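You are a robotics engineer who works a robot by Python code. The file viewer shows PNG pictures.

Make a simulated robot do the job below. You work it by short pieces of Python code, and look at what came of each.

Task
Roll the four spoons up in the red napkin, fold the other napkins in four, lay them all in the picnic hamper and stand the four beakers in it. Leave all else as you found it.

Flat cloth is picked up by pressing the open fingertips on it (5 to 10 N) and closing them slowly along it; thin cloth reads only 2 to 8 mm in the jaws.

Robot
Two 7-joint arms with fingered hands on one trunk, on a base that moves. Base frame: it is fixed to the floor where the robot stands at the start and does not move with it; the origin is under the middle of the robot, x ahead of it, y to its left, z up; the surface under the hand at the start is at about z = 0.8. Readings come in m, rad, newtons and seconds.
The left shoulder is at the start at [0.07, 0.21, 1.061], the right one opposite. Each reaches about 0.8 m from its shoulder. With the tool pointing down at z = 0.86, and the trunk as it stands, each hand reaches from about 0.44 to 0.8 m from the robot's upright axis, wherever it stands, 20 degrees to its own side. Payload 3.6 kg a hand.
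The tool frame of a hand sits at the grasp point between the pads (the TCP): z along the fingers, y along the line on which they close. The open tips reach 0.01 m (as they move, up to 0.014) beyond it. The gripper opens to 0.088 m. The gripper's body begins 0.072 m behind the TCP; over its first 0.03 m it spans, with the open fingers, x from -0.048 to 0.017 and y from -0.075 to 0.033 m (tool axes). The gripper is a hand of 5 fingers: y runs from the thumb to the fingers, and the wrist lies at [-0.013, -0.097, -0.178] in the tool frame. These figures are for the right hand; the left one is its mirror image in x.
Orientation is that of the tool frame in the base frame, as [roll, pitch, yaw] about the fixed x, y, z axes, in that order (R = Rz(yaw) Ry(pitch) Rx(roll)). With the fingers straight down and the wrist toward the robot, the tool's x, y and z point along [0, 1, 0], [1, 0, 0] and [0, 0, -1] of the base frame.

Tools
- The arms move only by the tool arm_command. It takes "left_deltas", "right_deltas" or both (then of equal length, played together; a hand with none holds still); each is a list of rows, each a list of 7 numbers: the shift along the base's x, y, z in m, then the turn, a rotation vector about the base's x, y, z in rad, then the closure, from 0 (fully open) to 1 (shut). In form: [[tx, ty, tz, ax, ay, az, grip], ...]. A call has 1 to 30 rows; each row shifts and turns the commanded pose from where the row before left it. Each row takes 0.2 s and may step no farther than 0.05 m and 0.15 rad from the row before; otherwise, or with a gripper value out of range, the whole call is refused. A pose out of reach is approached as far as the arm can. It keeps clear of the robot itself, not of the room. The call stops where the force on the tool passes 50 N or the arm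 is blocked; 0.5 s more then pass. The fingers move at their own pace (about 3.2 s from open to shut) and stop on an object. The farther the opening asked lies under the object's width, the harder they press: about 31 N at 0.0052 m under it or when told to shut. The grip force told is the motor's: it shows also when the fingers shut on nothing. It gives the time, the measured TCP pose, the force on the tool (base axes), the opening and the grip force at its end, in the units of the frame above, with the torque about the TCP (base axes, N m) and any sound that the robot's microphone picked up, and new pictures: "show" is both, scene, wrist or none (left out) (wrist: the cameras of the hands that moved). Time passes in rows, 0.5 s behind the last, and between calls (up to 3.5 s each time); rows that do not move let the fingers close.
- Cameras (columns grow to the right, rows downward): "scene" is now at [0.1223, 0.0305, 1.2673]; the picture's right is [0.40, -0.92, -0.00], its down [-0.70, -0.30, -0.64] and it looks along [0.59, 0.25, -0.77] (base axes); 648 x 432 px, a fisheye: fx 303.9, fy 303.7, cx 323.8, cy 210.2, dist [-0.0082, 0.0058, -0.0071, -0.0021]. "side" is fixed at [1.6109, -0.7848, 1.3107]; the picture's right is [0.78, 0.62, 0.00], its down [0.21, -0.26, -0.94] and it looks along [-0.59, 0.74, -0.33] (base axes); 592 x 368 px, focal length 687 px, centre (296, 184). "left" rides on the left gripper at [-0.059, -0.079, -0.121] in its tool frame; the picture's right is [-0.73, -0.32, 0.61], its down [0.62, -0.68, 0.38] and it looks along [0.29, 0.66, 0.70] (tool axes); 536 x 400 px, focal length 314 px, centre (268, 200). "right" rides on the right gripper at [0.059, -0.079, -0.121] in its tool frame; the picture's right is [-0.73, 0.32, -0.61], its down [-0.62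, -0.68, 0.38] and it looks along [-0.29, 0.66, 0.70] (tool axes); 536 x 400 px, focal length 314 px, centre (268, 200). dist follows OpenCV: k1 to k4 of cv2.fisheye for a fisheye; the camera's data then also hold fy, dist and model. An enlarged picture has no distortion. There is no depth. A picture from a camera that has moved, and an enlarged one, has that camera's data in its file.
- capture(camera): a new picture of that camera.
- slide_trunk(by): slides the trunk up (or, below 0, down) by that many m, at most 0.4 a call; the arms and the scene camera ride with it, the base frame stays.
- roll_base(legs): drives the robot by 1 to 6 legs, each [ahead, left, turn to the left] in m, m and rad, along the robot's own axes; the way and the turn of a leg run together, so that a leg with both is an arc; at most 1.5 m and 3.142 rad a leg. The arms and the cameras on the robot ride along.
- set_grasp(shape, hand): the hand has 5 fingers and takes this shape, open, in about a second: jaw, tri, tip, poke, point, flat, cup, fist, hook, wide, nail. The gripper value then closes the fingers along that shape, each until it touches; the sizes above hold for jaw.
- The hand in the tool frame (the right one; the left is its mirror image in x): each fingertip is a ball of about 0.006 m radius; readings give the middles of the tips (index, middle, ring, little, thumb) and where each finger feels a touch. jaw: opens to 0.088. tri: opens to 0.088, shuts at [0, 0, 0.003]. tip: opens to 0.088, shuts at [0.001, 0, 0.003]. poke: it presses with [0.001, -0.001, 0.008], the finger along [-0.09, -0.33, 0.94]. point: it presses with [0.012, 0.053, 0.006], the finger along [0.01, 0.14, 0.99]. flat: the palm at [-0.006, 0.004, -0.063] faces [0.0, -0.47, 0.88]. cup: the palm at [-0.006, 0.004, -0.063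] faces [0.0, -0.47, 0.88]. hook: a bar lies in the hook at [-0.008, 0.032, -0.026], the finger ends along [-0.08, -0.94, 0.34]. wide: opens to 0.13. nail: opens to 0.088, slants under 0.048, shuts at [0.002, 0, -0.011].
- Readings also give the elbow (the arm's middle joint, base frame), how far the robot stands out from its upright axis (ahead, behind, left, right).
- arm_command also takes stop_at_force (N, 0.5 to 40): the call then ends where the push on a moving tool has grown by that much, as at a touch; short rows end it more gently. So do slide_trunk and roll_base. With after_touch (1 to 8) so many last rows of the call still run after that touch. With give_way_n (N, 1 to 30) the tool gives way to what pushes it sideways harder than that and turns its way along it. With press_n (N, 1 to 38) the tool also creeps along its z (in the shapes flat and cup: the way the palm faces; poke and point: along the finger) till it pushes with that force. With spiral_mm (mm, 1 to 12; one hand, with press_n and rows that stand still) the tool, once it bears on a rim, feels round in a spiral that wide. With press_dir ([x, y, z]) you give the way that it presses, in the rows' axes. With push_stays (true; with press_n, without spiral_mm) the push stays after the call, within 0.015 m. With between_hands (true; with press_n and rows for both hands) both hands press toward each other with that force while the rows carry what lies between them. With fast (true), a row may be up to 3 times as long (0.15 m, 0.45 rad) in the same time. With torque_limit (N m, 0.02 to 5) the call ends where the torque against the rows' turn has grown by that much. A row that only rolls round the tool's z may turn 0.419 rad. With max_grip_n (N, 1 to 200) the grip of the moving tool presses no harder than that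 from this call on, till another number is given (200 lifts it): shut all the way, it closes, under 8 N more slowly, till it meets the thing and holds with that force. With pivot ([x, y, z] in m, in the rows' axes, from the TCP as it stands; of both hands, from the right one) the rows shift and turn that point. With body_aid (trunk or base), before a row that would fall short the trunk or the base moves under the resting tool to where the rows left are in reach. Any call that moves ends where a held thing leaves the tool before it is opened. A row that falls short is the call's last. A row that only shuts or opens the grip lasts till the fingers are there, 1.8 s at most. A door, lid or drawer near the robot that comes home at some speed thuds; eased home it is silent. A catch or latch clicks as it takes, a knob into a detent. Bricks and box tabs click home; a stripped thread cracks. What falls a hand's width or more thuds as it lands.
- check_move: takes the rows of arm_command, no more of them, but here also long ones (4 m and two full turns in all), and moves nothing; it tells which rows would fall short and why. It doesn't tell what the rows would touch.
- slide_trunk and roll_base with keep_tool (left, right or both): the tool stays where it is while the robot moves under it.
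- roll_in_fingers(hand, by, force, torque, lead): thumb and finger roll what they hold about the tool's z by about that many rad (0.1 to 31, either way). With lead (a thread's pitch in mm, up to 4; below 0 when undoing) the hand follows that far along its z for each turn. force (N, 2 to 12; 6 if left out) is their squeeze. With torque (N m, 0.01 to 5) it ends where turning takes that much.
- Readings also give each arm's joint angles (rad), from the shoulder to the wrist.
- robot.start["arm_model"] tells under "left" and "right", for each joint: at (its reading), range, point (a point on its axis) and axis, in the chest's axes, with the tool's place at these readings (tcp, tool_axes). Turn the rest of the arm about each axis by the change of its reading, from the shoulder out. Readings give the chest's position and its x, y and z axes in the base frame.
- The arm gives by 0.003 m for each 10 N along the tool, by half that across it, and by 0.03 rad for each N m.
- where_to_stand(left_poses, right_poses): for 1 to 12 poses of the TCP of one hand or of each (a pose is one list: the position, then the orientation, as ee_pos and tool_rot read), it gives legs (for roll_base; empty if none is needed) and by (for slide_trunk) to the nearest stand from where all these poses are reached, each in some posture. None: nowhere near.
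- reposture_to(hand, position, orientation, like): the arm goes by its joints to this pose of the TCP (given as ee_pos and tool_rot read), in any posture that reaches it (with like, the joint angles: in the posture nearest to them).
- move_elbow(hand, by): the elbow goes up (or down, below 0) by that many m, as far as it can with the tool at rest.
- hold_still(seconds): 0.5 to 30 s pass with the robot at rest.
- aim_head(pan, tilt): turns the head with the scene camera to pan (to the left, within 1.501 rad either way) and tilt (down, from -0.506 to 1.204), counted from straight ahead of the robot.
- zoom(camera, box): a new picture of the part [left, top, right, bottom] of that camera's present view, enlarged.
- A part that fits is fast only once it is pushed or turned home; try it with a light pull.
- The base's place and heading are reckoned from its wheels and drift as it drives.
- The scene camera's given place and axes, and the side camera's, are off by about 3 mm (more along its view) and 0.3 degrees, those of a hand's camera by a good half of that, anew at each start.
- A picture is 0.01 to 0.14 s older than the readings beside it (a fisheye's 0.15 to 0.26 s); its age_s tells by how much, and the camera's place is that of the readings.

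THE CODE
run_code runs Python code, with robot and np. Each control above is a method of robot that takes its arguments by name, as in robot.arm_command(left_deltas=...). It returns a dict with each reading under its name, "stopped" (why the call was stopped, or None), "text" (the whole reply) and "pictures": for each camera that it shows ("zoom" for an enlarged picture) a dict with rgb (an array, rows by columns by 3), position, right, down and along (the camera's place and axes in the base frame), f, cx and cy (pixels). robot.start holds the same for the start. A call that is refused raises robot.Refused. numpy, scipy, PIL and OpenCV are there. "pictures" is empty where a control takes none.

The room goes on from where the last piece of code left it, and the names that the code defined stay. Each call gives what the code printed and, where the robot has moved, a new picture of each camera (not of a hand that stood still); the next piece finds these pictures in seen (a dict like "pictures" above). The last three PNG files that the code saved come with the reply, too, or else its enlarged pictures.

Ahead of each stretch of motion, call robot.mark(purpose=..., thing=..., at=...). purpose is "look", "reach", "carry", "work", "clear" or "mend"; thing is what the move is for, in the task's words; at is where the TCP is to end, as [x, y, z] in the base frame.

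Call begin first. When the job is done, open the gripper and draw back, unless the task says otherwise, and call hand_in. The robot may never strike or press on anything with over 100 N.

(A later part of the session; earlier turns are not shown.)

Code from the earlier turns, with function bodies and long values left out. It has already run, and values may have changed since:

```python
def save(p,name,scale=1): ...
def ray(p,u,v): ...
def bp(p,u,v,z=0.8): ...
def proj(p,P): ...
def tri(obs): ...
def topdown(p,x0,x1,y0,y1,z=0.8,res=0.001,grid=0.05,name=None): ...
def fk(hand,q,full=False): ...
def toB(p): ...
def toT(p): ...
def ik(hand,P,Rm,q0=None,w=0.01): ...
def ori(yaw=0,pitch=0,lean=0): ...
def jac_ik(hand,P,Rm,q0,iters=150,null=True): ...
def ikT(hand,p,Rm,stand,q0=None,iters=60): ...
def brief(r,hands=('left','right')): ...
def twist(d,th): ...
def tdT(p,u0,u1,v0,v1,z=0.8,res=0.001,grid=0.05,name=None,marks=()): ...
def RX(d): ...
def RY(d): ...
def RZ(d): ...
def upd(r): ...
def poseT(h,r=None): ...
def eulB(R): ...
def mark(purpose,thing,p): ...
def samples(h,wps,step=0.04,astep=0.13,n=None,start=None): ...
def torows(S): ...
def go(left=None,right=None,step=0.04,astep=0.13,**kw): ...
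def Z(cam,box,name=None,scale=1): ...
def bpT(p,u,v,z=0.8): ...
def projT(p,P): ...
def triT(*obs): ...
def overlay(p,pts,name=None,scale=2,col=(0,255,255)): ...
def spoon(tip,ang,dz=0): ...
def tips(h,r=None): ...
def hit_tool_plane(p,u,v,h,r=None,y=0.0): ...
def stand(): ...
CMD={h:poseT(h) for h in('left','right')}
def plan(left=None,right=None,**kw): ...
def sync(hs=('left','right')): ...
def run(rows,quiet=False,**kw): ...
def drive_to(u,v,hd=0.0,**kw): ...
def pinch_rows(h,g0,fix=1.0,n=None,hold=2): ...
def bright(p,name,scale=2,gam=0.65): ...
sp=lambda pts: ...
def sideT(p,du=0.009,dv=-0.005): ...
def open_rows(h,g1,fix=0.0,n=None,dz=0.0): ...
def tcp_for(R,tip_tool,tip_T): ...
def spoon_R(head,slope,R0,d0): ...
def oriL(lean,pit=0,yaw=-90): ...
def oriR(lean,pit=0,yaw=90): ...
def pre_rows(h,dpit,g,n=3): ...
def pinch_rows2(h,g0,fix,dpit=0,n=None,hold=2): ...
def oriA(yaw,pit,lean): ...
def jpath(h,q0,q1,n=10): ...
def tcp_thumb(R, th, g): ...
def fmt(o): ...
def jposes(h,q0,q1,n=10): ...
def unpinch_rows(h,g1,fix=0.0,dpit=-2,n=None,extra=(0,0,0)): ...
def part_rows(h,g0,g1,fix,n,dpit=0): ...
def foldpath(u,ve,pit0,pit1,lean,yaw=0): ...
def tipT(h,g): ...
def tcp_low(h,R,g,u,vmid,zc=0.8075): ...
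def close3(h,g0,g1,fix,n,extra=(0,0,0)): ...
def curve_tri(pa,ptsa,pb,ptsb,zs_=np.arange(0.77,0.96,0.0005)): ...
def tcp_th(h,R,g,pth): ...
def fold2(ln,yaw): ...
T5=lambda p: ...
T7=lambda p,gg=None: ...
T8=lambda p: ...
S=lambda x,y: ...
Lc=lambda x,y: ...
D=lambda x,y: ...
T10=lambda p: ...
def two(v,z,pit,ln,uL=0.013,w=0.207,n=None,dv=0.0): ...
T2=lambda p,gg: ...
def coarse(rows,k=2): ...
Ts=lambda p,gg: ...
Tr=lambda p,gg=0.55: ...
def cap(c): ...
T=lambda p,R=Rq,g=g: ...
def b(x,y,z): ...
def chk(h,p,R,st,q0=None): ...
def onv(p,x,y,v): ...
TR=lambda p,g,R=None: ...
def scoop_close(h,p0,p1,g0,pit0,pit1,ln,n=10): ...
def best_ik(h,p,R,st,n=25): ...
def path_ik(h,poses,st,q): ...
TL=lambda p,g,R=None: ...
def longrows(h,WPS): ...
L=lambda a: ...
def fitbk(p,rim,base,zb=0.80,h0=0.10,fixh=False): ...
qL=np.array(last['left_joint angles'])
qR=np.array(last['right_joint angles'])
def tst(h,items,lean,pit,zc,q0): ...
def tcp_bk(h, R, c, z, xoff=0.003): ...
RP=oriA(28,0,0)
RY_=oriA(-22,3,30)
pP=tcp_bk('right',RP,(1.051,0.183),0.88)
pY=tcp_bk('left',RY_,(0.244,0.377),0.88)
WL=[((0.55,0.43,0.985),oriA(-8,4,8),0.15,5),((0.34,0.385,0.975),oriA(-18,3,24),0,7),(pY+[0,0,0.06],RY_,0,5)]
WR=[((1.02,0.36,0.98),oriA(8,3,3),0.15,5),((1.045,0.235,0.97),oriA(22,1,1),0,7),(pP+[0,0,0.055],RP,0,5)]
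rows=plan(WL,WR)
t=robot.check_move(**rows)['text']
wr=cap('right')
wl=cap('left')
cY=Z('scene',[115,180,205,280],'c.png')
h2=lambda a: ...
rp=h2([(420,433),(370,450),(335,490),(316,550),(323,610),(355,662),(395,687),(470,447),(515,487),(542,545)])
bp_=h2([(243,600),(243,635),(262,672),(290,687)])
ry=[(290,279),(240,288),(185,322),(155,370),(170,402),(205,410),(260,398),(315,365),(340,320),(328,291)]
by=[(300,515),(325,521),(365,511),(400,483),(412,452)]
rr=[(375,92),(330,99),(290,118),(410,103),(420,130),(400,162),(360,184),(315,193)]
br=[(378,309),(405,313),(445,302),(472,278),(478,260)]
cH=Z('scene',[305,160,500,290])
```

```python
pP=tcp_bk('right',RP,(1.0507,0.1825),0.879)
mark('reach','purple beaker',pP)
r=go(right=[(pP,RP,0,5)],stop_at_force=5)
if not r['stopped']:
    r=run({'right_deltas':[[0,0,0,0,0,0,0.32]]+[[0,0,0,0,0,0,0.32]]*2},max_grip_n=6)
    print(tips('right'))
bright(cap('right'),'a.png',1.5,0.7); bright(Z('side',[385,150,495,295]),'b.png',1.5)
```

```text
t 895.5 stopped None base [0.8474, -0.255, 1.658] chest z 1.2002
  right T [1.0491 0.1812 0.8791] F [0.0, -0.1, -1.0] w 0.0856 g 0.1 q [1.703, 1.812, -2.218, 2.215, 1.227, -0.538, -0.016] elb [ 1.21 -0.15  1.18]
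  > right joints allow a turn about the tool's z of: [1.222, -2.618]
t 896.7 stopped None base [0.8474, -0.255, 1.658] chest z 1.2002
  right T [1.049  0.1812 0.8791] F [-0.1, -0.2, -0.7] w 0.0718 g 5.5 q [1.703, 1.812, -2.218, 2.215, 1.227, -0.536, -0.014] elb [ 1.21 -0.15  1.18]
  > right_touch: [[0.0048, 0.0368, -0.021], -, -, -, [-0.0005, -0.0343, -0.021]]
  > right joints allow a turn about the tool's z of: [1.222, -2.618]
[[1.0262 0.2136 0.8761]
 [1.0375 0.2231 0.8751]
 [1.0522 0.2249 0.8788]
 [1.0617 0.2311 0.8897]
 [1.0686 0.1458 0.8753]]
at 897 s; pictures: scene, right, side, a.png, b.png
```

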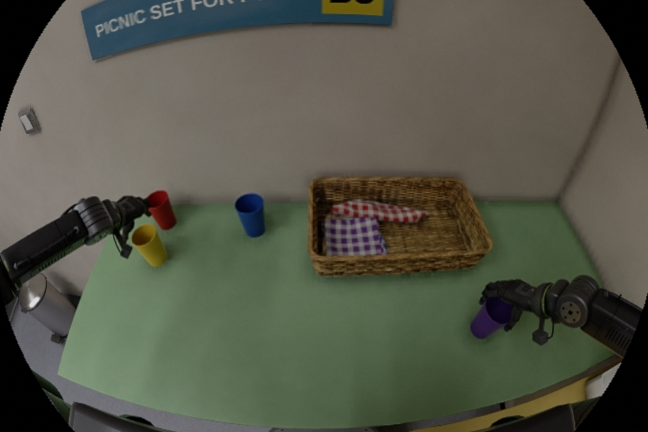

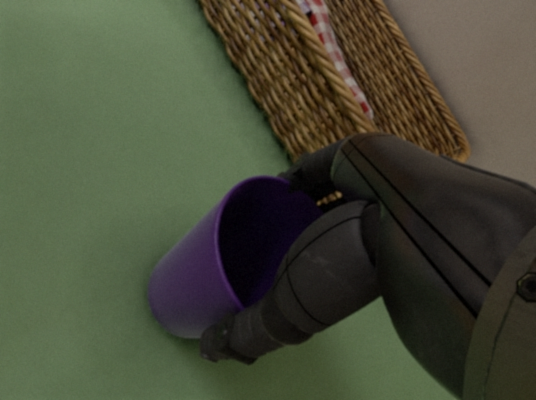

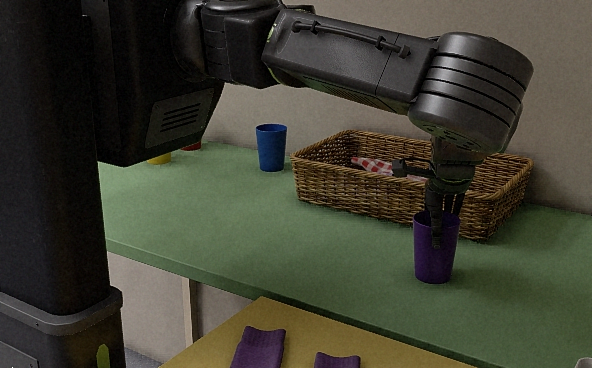

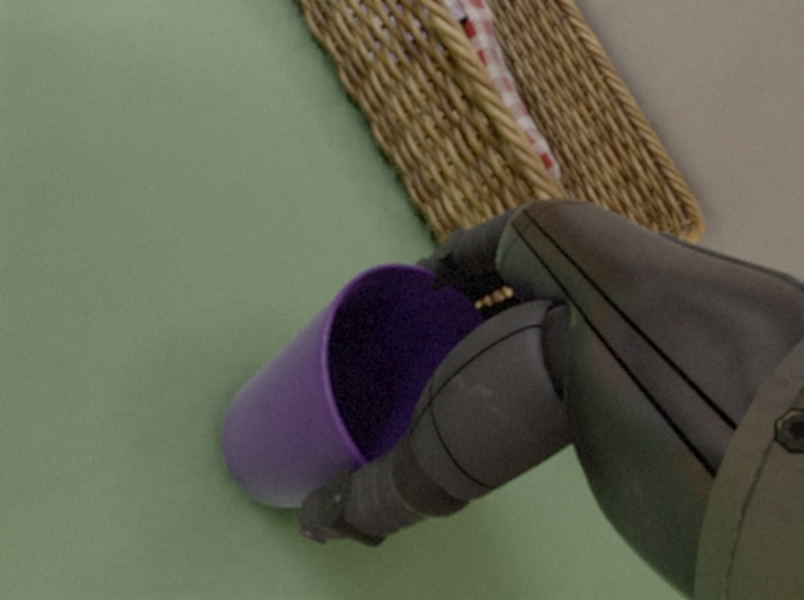

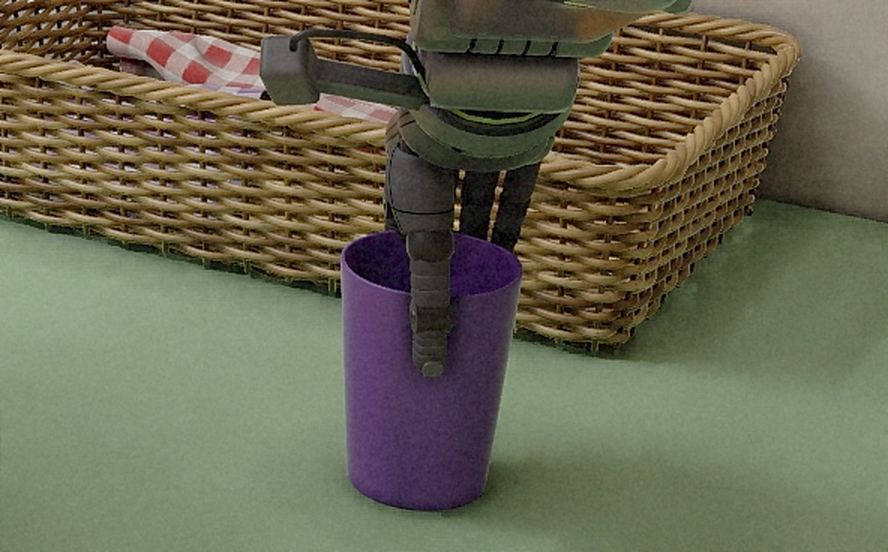

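```python
RP2=oriA(12,0,0)
pP2=tcp_bk('right',RP2,(1.018,0.474),0.879+0.009)
mark('carry','purple beaker',pP2)
r=go(right=[(pP+[0,0,0.004],RP,0.36,2),(pP+[0,0.005,0.05],RP,0.36,4)],max_grip_n=8)
bright(cap('right'),'a.png',1.5,0.7); bright(Z('side',[385,130,495,295]),'b.png',1.5)
```

```text
t 898.6 stopped None base [0.8474, -0.255, 1.658] chest z 1.2002
  right T [1.0488 0.1861 0.929 ] F [-0.2, -0.1, -1.7] w 0.0705 g 8.1 q [1.723, 1.866, -2.046, 2.276, 1.361, -0.703, -0.065] elb [ 1.2  -0.16  1.18]
  > right_touch: [[0.005, 0.0359, -0.0203], -, -, -, [0.0007, -0.0351, -0.0212]]
  > right joints allow a turn about the tool's z of: [1.047, -1.92]
at 899 s; pictures: scene, right, side, a.png, b.png
```

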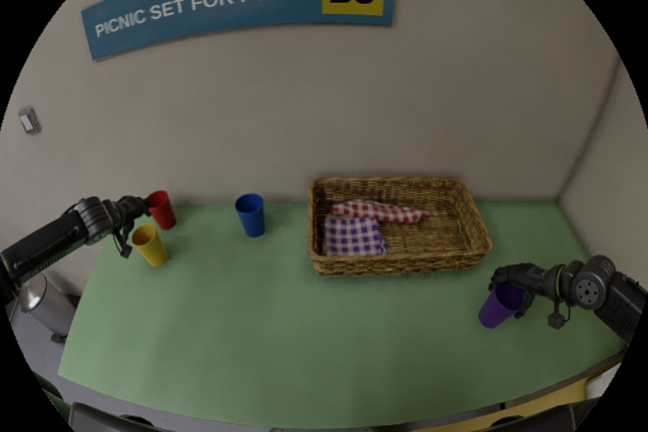

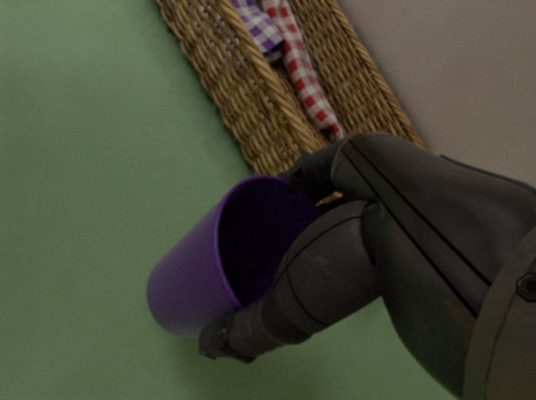

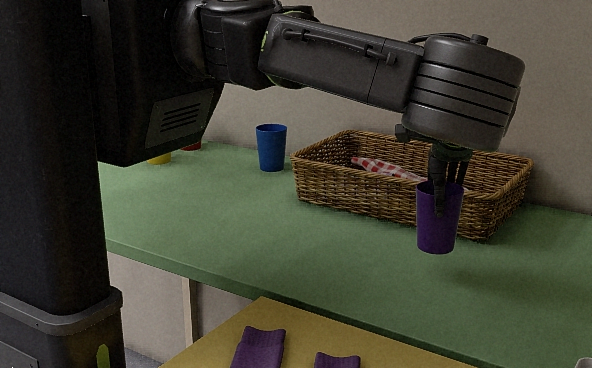

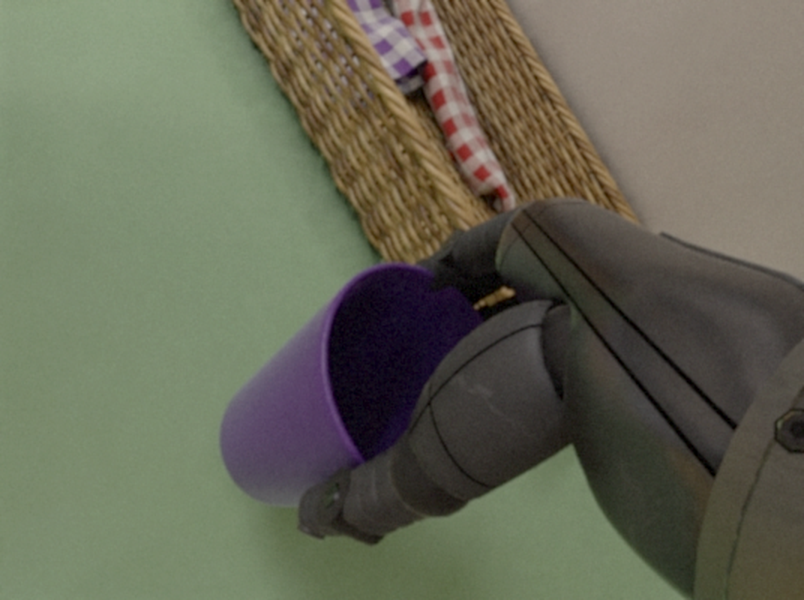

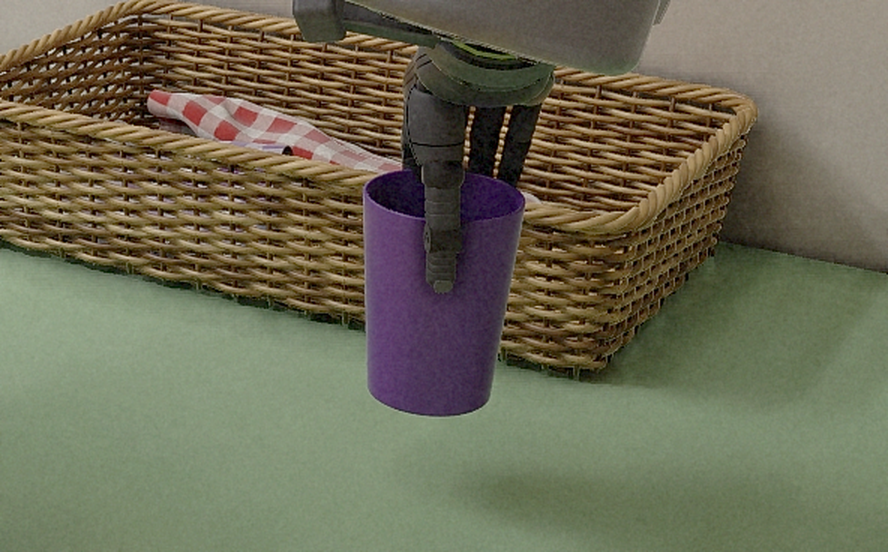

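```python
g=0.36
WR=[((1.047,0.21,0.985),oriA(26,0,0),g,3),((1.04,0.28,1.008),oriA(22,0,0),g,4),((1.028,0.375,1.008),oriA(17,0,0),g,4),((1.018,0.452,0.975),oriA(13,0,0),g,4),(pP2+[0,0,0.016],RP2,g,5)]
rows=plan(None,WR); t=robot.check_move(**rows)['text']; print(t[:100])
if t.startswith('every'):
    r=run(rows)
    if not r['stopped']:
        r=go(right=[(pP2+[0,0,-0.005],RP2,g,8)],stop_at_force=3)
bright(cap('right'),'a.png',1.5,0.7); bright(Z('side',[385,110,535,240]),'b.png',1.5); bright(Z('scene',[380,160,510,290]),'c.png',1.3)
```

```text
every row is in reach
right fingertips at the last pose, as now bent (base frame): [[1.097, 0.451, 0
t 903.2 stopped None base [0.8474, -0.255, 1.658] chest z 1.2007
  right T [1.0156 0.4745 0.9036] F [0.0, 0.0, -1.6] w 0.0705 g 7.8 q [1.513, 0.89, -1.876, 1.274, 1.464, -0.59, 0.281] elb [1.12 0.11 1.18]
  > right_touch: [[0.0053, 0.037, -0.0204], -, -, -, [0.0004, -0.0344, -0.0206]]
  > right joints allow a turn about the tool's z of: [1.92, 0.0]
t 905.5 stopped stopped in row 8 (right hand): the force on the tool changed by as much as was asked; the commanded pose now lies on the row's line, as far along as the tool got base [0.8474, -0.255, 1.658] chest z 1.2007
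  right T [1.0149 0.475  0.8866] F [0.0, -0.3, 0.1] w 0.0705 g 8.0 q [1.473, 0.873, -1.871, 1.244, 1.457, -0.56, 0.278] elb [1.12 0.12 1.17]
  > right_touch: [[0.005, 0.0353, -0.0204], -, -, -, [-0.0003, -0.0355, -0.021]]
  > right joints allow a turn about the tool's z of: [1.92, 0.0]
  > stopped in row 8 (right hand): the force on the tool changed by as much as was asked; the commanded pose now lies on the row's line, as far along as the tool got
at 906 s; pictures: scene, right, side, a.png, b.png, c.png
```

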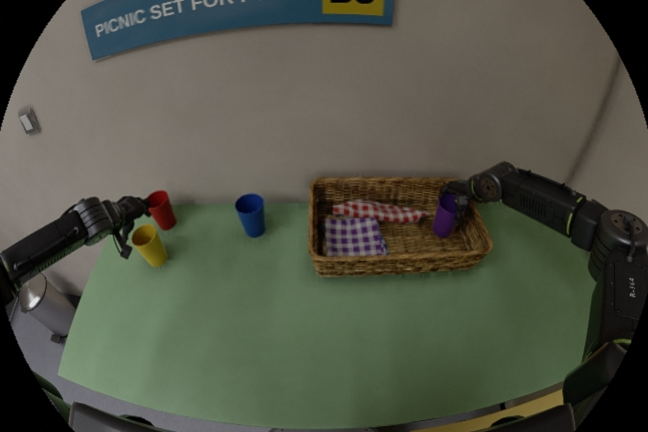

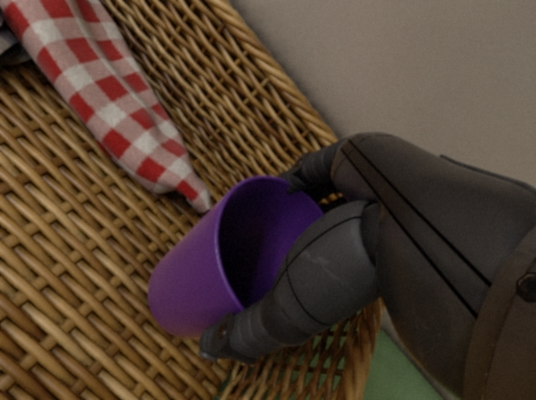

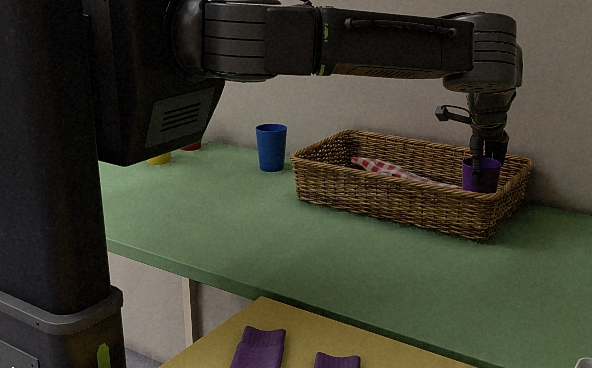

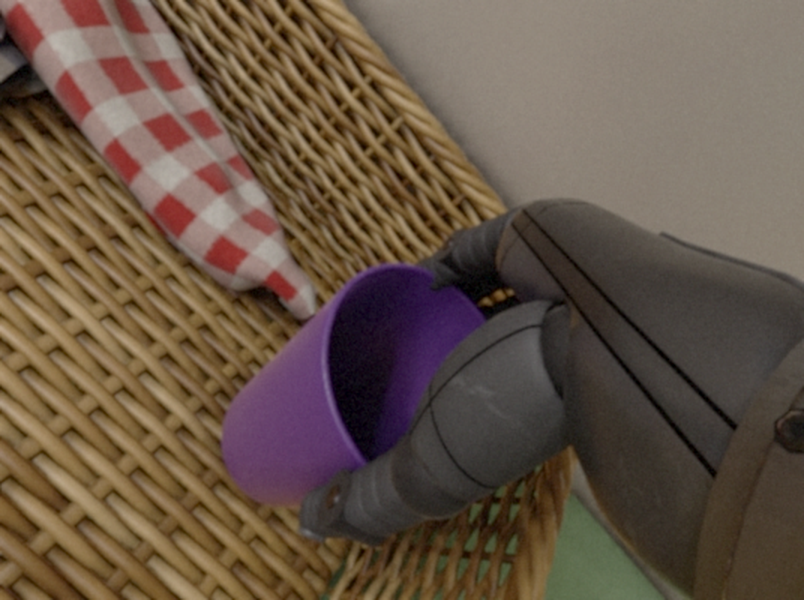

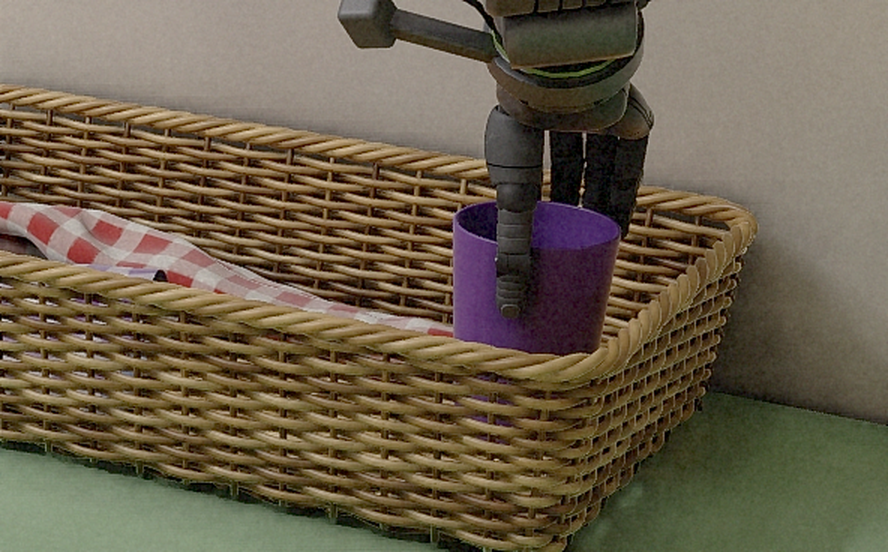

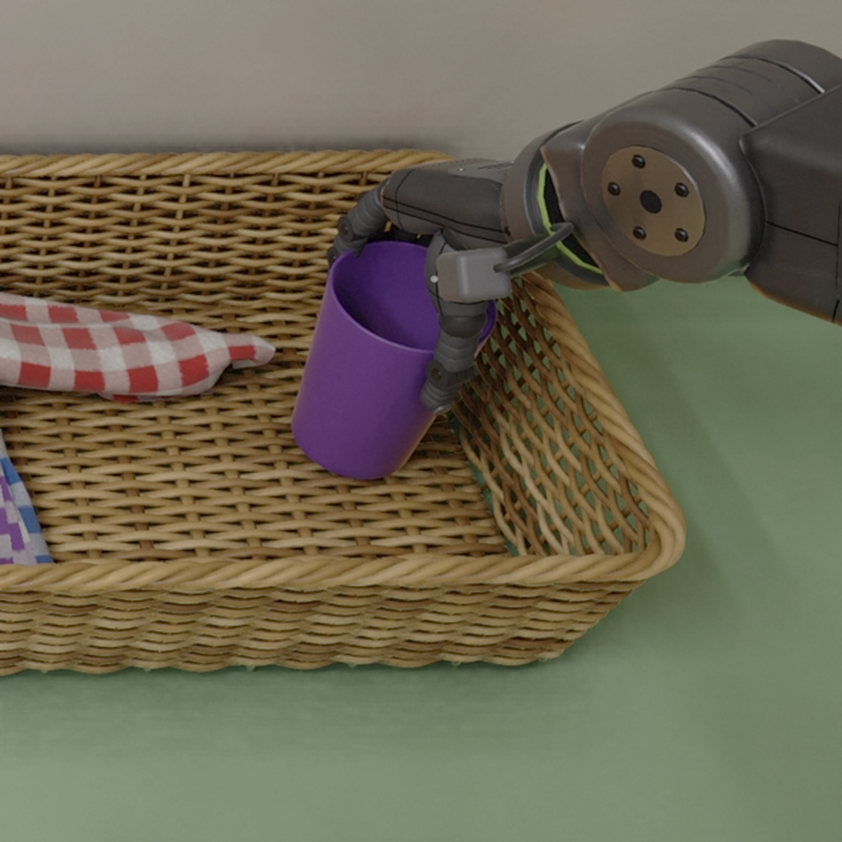

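```python
RB=oriA(76,4,-35); pB=tcp_bk('right',RB,(0.5103,0.486),0.880,0.001)
p0=CMD['right'][0].copy()
W1=[(p0,RP2,0.0,1),(p0+[0,0,0.012],RP2,0,2),(p0+[0,0,0.05],RP2,0,3)]
W2=[((0.95,0.455,0.975),oriA(24,1,-8),0,4),((0.76,0.445,0.985),oriA(52,3,-24),0,7),((0.59,0.47,0.97),oriA(71,4,-33),0,6),(pB+[0,0,0.055],RB,0,5)]
rows=plan(None,W1+W2); t=robot.check_move(**rows)['text']; print(len(rows['right_deltas']),t[:400])
if t.startswith('every'):
    mark('clear','purple beaker',p0+[0,0,0.05])
    r=run({'right_deltas':[[0,0,0,0,0,0,0.0]]},quiet=True); print(r['right_gripper_width'])
    r=go(right=W1[1:])
    mark('reach','blue beaker',pB)
    r=go(right=W2)
    wr=cap('right'); bright(wr,'a.png',2,0.7); bright(Z('side',[230,70,400,200]),'b.png',1.5)
```

```text
28 every row is in reach
right fingertips at the last pose, as now bent (base frame): [[0.571, 0.381, 0.933], [0.571, 0.394, 0.941], [0.578, 0.402, 0.951], [0.578, 0.405, 0.967], [0.65, 0.373, 0.93]]
0.0818
t 908.9 stopped None base [0.8474, -0.255, 1.658] chest z 1.2007
  right T [1.0156 0.4743 0.9364] F [-0.3, -0.3, -1.3] w 0.0818 g 0.0 q [1.557, 0.92, -1.831, 1.318, 1.461, -0.672, 0.278] elb [1.13 0.11 1.19]
  > right joints allow a turn about the tool's z of: [1.92, -1.047]
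t 914.8 stopped None base [0.8474, -0.255, 1.658] chest z 1.2011
  right T [0.5103 0.4837 0.9352] F [-1.4, -0.4, -0.3] w 0.0818 g 0.0 q [1.389, -0.171, -1.717, 0.834, 0.997, -0.529, -0.154] elb [0.82 0.19 1.14]
  > right joints allow a turn about the tool's z of: [0.0, 0.0]
at 916 s; pictures: scene, right, side, a.png, b.png
```

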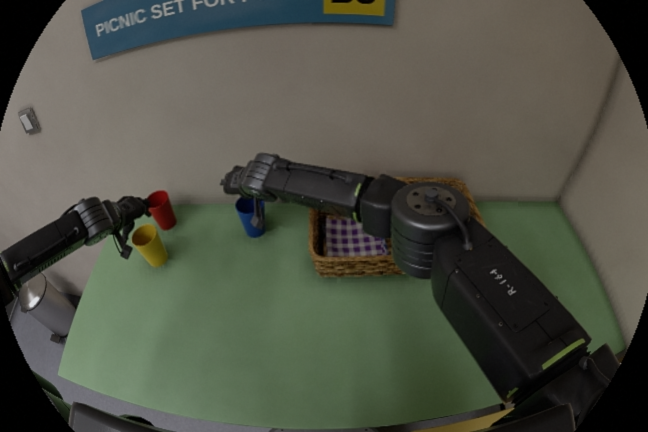

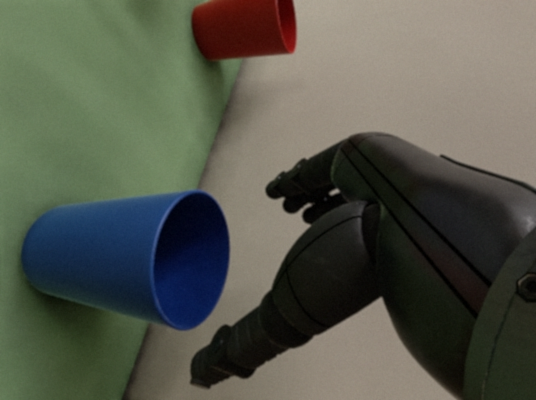

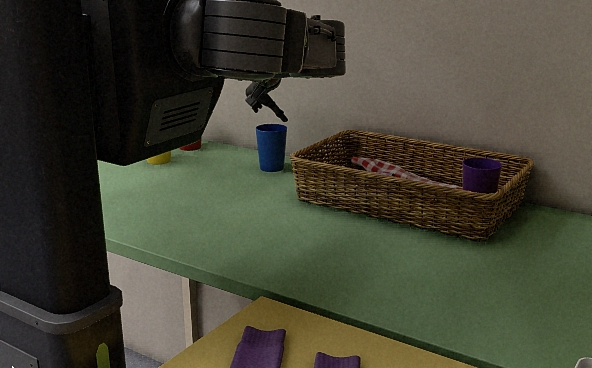

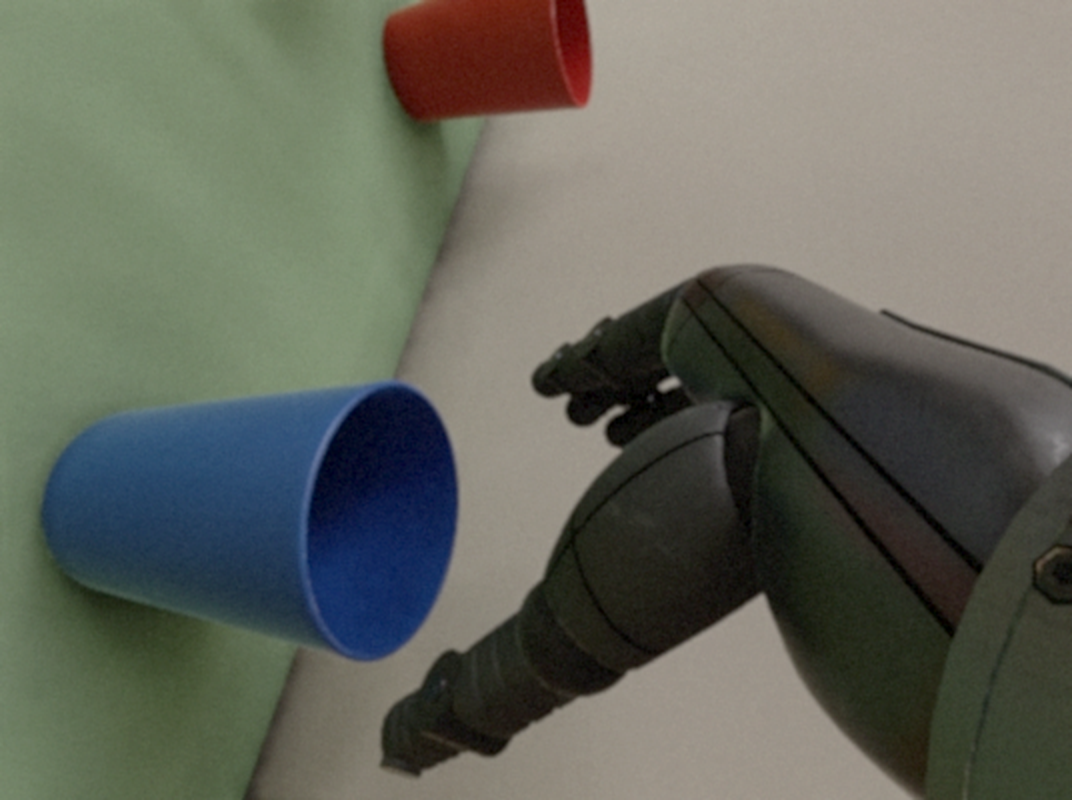

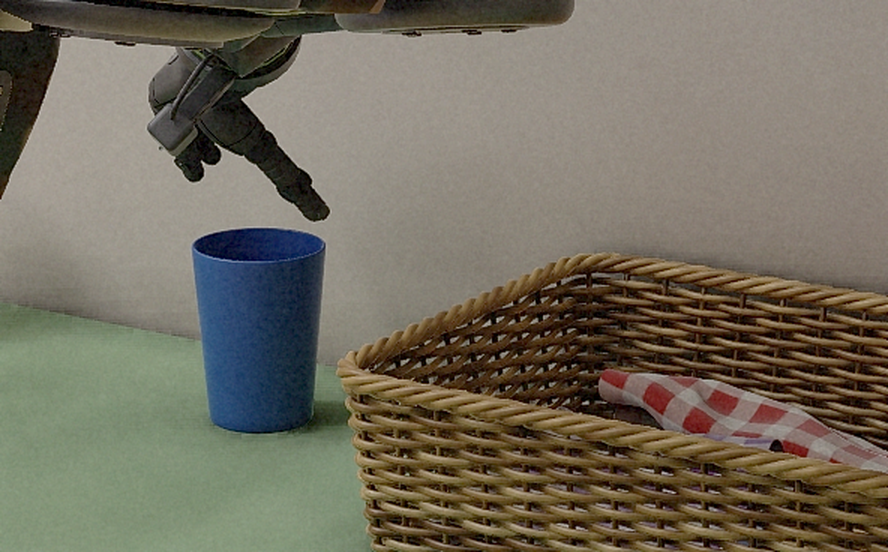

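```python
rb=h2([(392,381),(350,398),(318,450),(301,520),(305,595),(328,643),(365,660),(410,638),(445,575),(458,495),(448,432),(425,395)])
bb=h2([(100,419),(62,452),(43,505),(50,548),(78,582)])
print(fitbk(wr,rb,bb,h0=0.099,fixh=True),fitbk(wr,rb,bb,h0=0.099))
T_=tips('right'); print(T_, (T_[0]+T_[4])/2, np.linalg.norm(T_[0]-T_[4]))
rows=plan(None,[(pB,RB,0,5)]); print(robot.check_move(**rows)['text'][:200])
```

```text
(array([0.5107, 0.4872, 0.099 , 0.0361, 0.0274]), np.float64(0.0010232875130817415)) (array([0.5096, 0.4901, 0.097 , 0.0369, 0.0297]), np.float64(0.0003740280766795709))
[[0.4624 0.493  0.9332]
 [0.4656 0.5054 0.9418]
 [0.4681 0.5152 0.9518]
 [0.4723 0.5142 0.9723]
 [0.5582 0.4724 0.9316]] [0.5103 0.4827 0.9324] 0.09793232357092314
every row is in reach
right fingertips at the last pose, as now bent (base frame): [[0.562, 0.383, 0.878], [0.564, 0.396, 0.886], [0.565, 0.404, 0.896], [0.569, 0.405, 0.917], [0.659, 0.371, 0.876]]
at 918 s; pictures: scene, side
```

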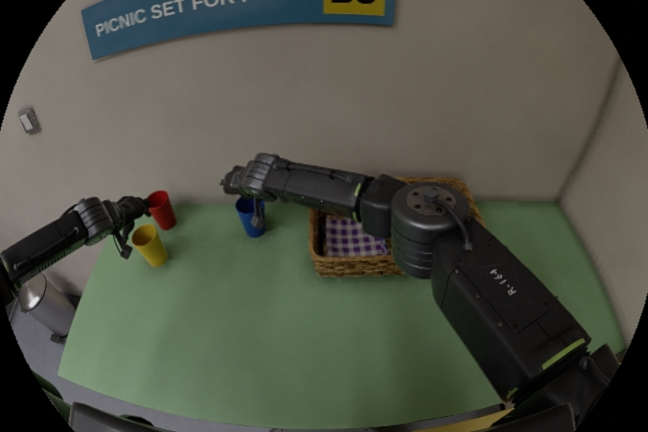

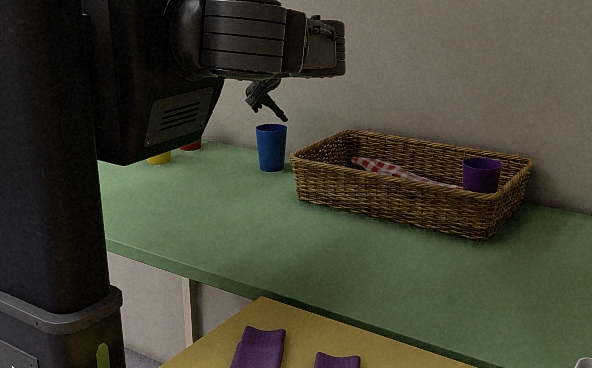

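```python
pB=np.array([0.5103,0.4865,0.880])
mark('reach','blue beaker',pB)
r=go(right=[(pB,RB,0,5)],stop_at_force=5)
if not r['stopped']:
    r=run({'right_deltas':[[0,0,0,0,0,0,0.36]]*3},max_grip_n=8)
    print(tips('right'))
bright(cap('right'),'a.png',1.5,0.7); bright(Z('side',[230,90,330,190]),'b.png',1.5)
```

```text
t 920.5 stopped None base [0.8474, -0.255, 1.658] chest z 1.2002
  right T [0.5109 0.4855 0.8798] F [-1.3, -0.9, 0.1] w 0.0821 g 0.0 q [1.253, -0.239, -1.674, 0.649, 0.974, -0.436, -0.281] elb [0.8  0.18 1.11]
  > right joints allow a turn about the tool's z of: [0.0, 0.0]
t 922.0 stopped None base [0.8474, -0.255, 1.658] chest z 1.2002
  right T [0.5111 0.4854 0.8799] F [-1.4, -0.9, 0.2] w 0.0729 g 8.4 q [1.253, -0.239, -1.674, 0.649, 0.976, -0.438, -0.283] elb [0.8  0.18 1.11]
  > right_touch: [[0.004, 0.033, -0.018], [-0.0101, 0.0372, 0.0026], [-0.0221, 0.036, -0.0036], -, [-0.0006, -0.0325, 0.0017]]
  > right joints allow a turn about the tool's z of: [0.0, 0.0]
[[0.47   0.4951 0.8762]
 [0.4734 0.5051 0.8858]
 [0.4779 0.5131 0.8963]
 [0.4845 0.5161 0.9113]
 [0.5471 0.4788 0.8751]]
at 922 s; pictures: scene, right, side, a.png, b.png
```

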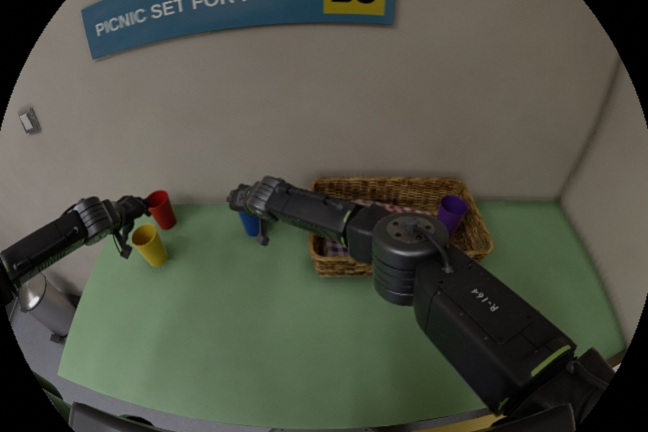

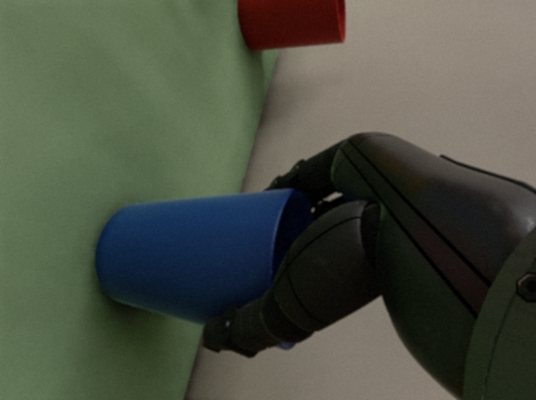

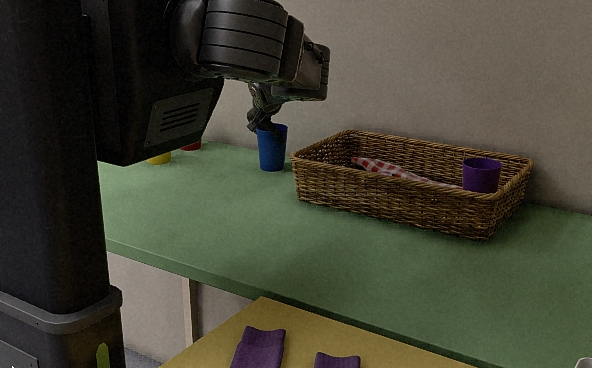

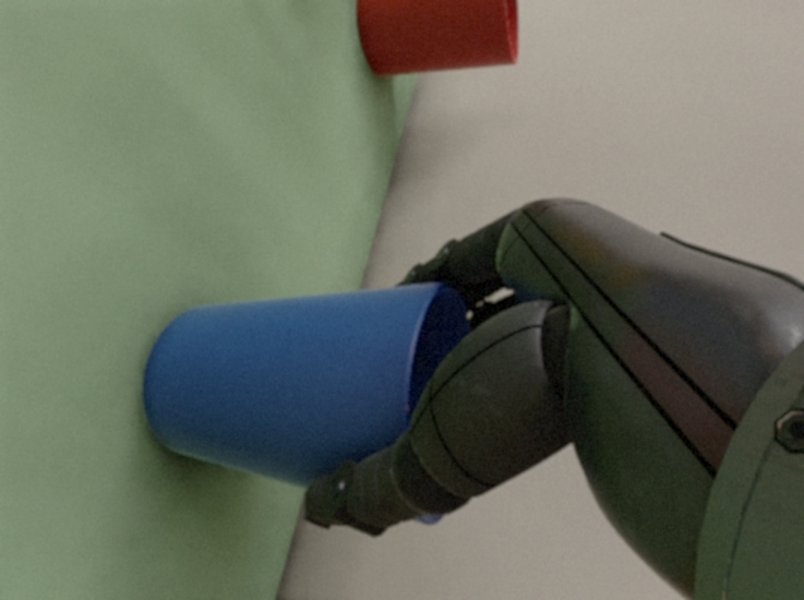

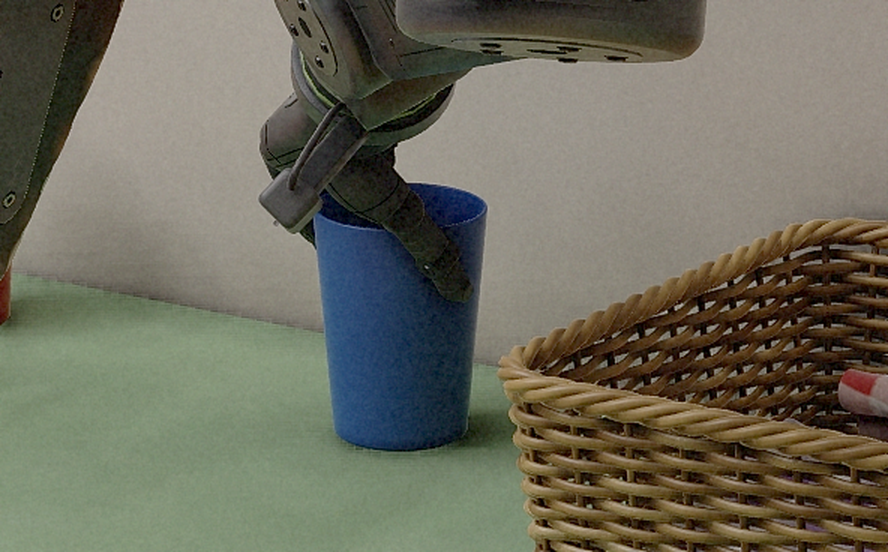

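```python
g=0.36; RB2=oriA(64,4,-35)
off=RZ(-12)@np.array([-0.0016,0.0036,0]); pB2=np.array([1.013,0.391,0.8875])-off
WR=[(pB+[0.004,-0.002,0.035],RB,g,3),((0.555,0.47,0.985),oriA(75,4,-35),g,4),((0.64,0.445,1.01),oriA(73,4,-35),g,4),((0.85,0.40,1.01),oriA(68,4,-35),g,7),((0.985,0.388,0.985),oriA(65,4,-35),g,5),(pB2+[0,0,0.016],RB2,g,6)]
rows=plan(None,WR); t=robot.check_move(**rows)['text']; print(len(rows['right_deltas']),t[:100])
if t.startswith('every'):
    mark('carry','blue beaker',pB2)
    r=run(rows)
    if not r['stopped']:
        r=go(right=[(pB2+[0,0,-0.005],RB2,g,8)],stop_at_force=3)
bright(cap('right'),'a.png',1.5,0.7); bright(Z('side',[400,110,550,240]),'b.png',1.5); bright(Z('scene',[380,160,510,290]),'c.png',1.3)
```

```text
29 every row is in reach
right fingertips at the last pose, as now bent (base frame): [[1.081, 0.341, 0
t 929.1 stopped None base [0.8474, -0.255, 1.658] chest z 1.2012
  right T [1.0145 0.3862 0.904 ] F [-1.0, -1.1, -0.4] w 0.0702 g 8.1 q [1.34, 1.271, -1.777, 1.785, 1.232, -0.258, -0.607] elb [1.19 0.01 1.17]
  > right_touch: [[0.004, 0.034, -0.0139], [-0.0099, 0.0367, 0.0029], [-0.0221, 0.0371, -0.0032], -, [-0.0002, -0.0321, 0.0024]]
  > right joints allow a turn about the tool's z of: [0.0, 0.0]
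t 931.4 stopped stopped in row 8 (right hand): the force on the tool changed by as much as was asked; the commanded pose now lies on the row's line, as far along as the tool got base [0.8474, -0.255, 1.658] chest z 1.2012
  right T [1.0141 0.3868 0.8869] F [-1.2, -0.6, 0.8] w 0.0678 g 7.9 q [1.293, 1.248, -1.77, 1.756, 1.18, -0.225, -0.574] elb [1.18 0.02 1.16]
  > right_touch: [[0.0044, 0.0355, 0.0001], [-0.0103, 0.0372, 0.0031], [-0.0228, 0.0372, -0.004], -, [0.0012, -0.0313, 0.0019]]
  > right joints allow a turn about the tool's z of: [0.0, 0.0]
  > stopped in row 8 (right hand): the force on the tool changed by as much as was asked; the commanded pose now lies on the row's line, as far along as the tool got
at 931 s; pictures: scene, right, side, a.png, b.png, c.png
```

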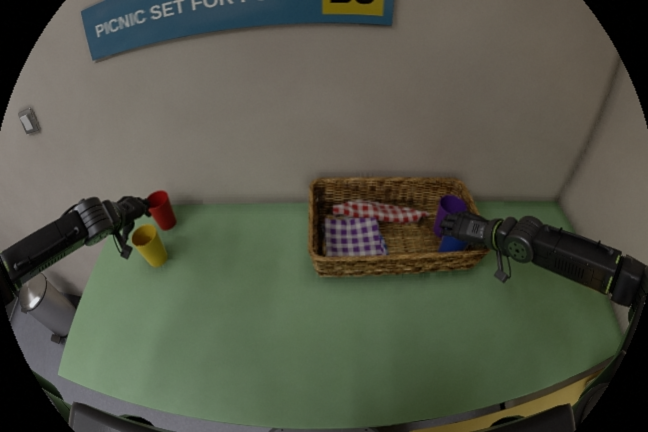

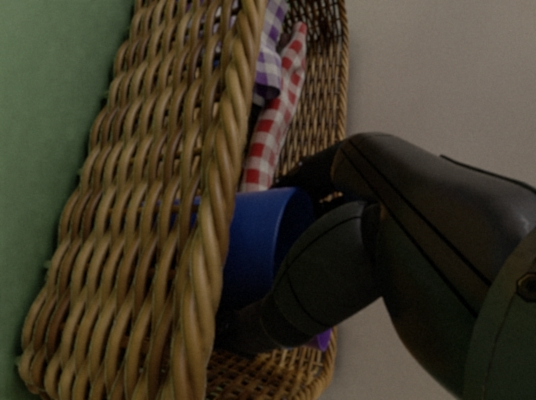

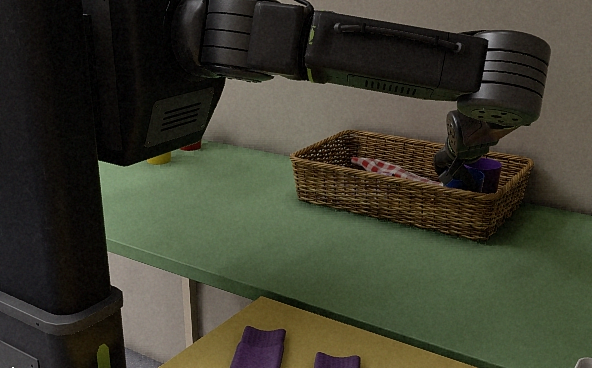

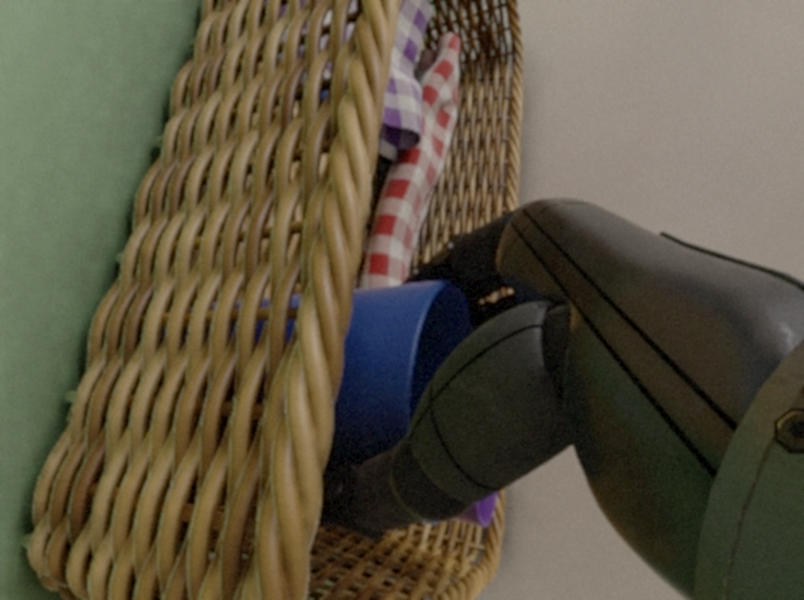

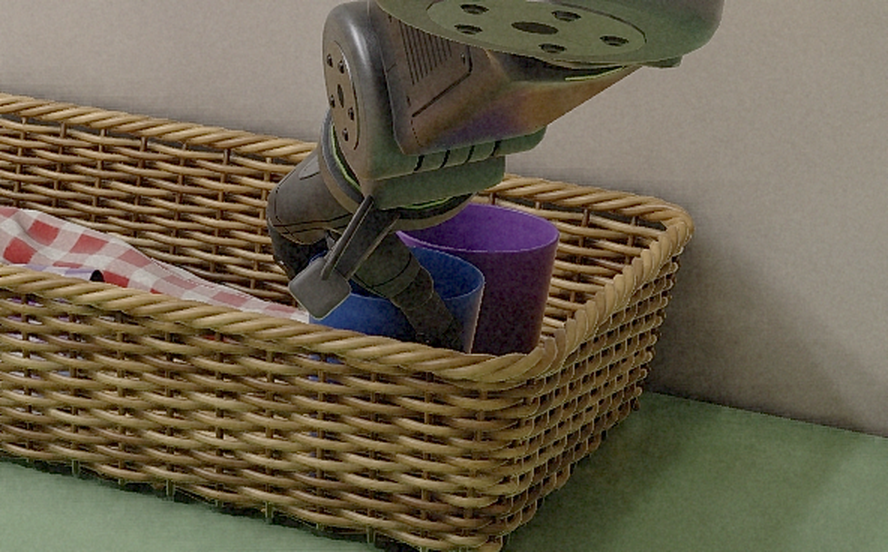

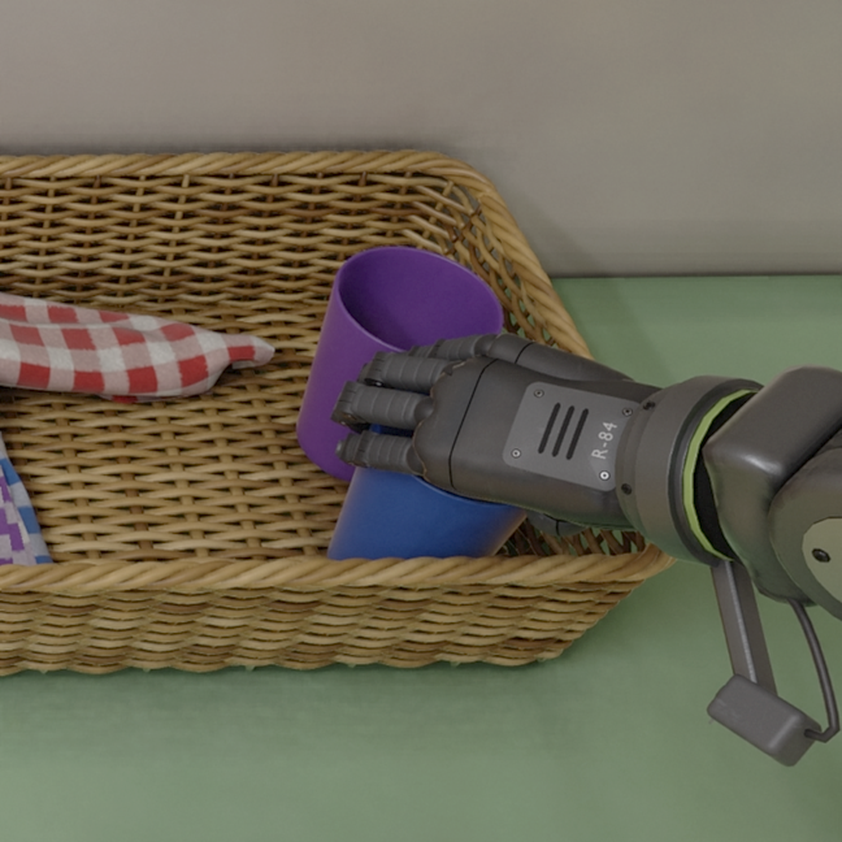

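```python
p0=CMD['right'][0].copy()
W1=[(p0+[0,0,0.012],RB2,0,2),(p0+[0,0,0.05],RB2,0,3),((1.06,0.33,0.985),oriA(58,3,-26),0,4),((1.12,0.25,1.0),oriA(45,0,-10),0,5)]
rows=plan(None,W1); t=robot.check_move(**rows)['text']; print(t[:100])
if t.startswith('every'):
    mark('clear','blue beaker',(1.12,0.25,1.0))
    r=run({'right_deltas':[[0,0,0,0,0,0,0.0]]},quiet=True); print(r['right_gripper_width'])
    r=run(rows)
    pY=np.array([0.2485,0.3785,0.880])
    mark('reach','yellow beaker',pY)
    r=go(left=[(pY,RY_,0,5)],stop_at_force=6)
    if not r['stopped']:
        r=run({'left_deltas':[[0,0,0,0,0,0,0.36]]*3},max_grip_n=8)
        print(tips('left'))
bright(cap('left'),'a.png',1.5,0.7); bright(Z('side',[400,110,550,240]),'b.png',1.5); cH=Z('scene',[360,165,500,285]); bright(cH,'c.png',2,0.7)
```

```text
every row is in reach
right fingertips at the last pose, as now bent (base frame): [[1.204, 0.223, 0
0.0859
t 936.4 stopped None base [0.8474, -0.255, 1.658] chest z 1.2012
  right T [1.1202 0.2501 0.9999] F [-0.7, 0.1, -0.6] w 0.0877 g 0.1 q [1.497, 1.742, -1.585, 1.958, 1.826, -0.859, -0.744] elb [ 1.21 -0.12  1.2 ]
  > right joints allow a turn about the tool's z of: [1.396, -0.873]
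t 939.3 stopped None base [0.8474, -0.255, 1.658] chest z 1.2012
  left T [0.2495 0.378  0.8794] F [2.5, -0.2, 0.5] w 0.0875 g 0.0 q [1.344, 1.299, -1.831, 1.716, 0.478, -0.586, 0.592] elb [0.19 0.01 1.17]
  > left joints allow a turn about the tool's z of: [0.175, -1.047]
t 940.8 stopped None base [0.8474, -0.255, 1.658] chest z 1.2012
  left T [0.2496 0.378  0.879 ] F [2.3, -0.3, 0.4] w 0.0643 g 7.8 q [1.342, 1.297, -1.831, 1.716, 0.476, -0.586, 0.593] elb [0.19 0.01 1.17]
  > left_touch: [[-0.0044, 0.0339, 0.0024], [0.0102, 0.0343, 0.0032], [0.022, 0.0335, -0.0018], -, [-0.0012, -0.0351, 0.0012]]
  > left joints allow a turn about the tool's z of: [0.175, -1.047]
[[0.267  0.4123 0.8756]
 [0.2551 0.4177 0.8827]
 [0.2446 0.4187 0.8924]
 [0.2372 0.4156 0.9056]
 [0.2358 0.3429 0.8749]]
at 941 s; pictures: scene, right, left, side, a.png, b.png, c.png
```

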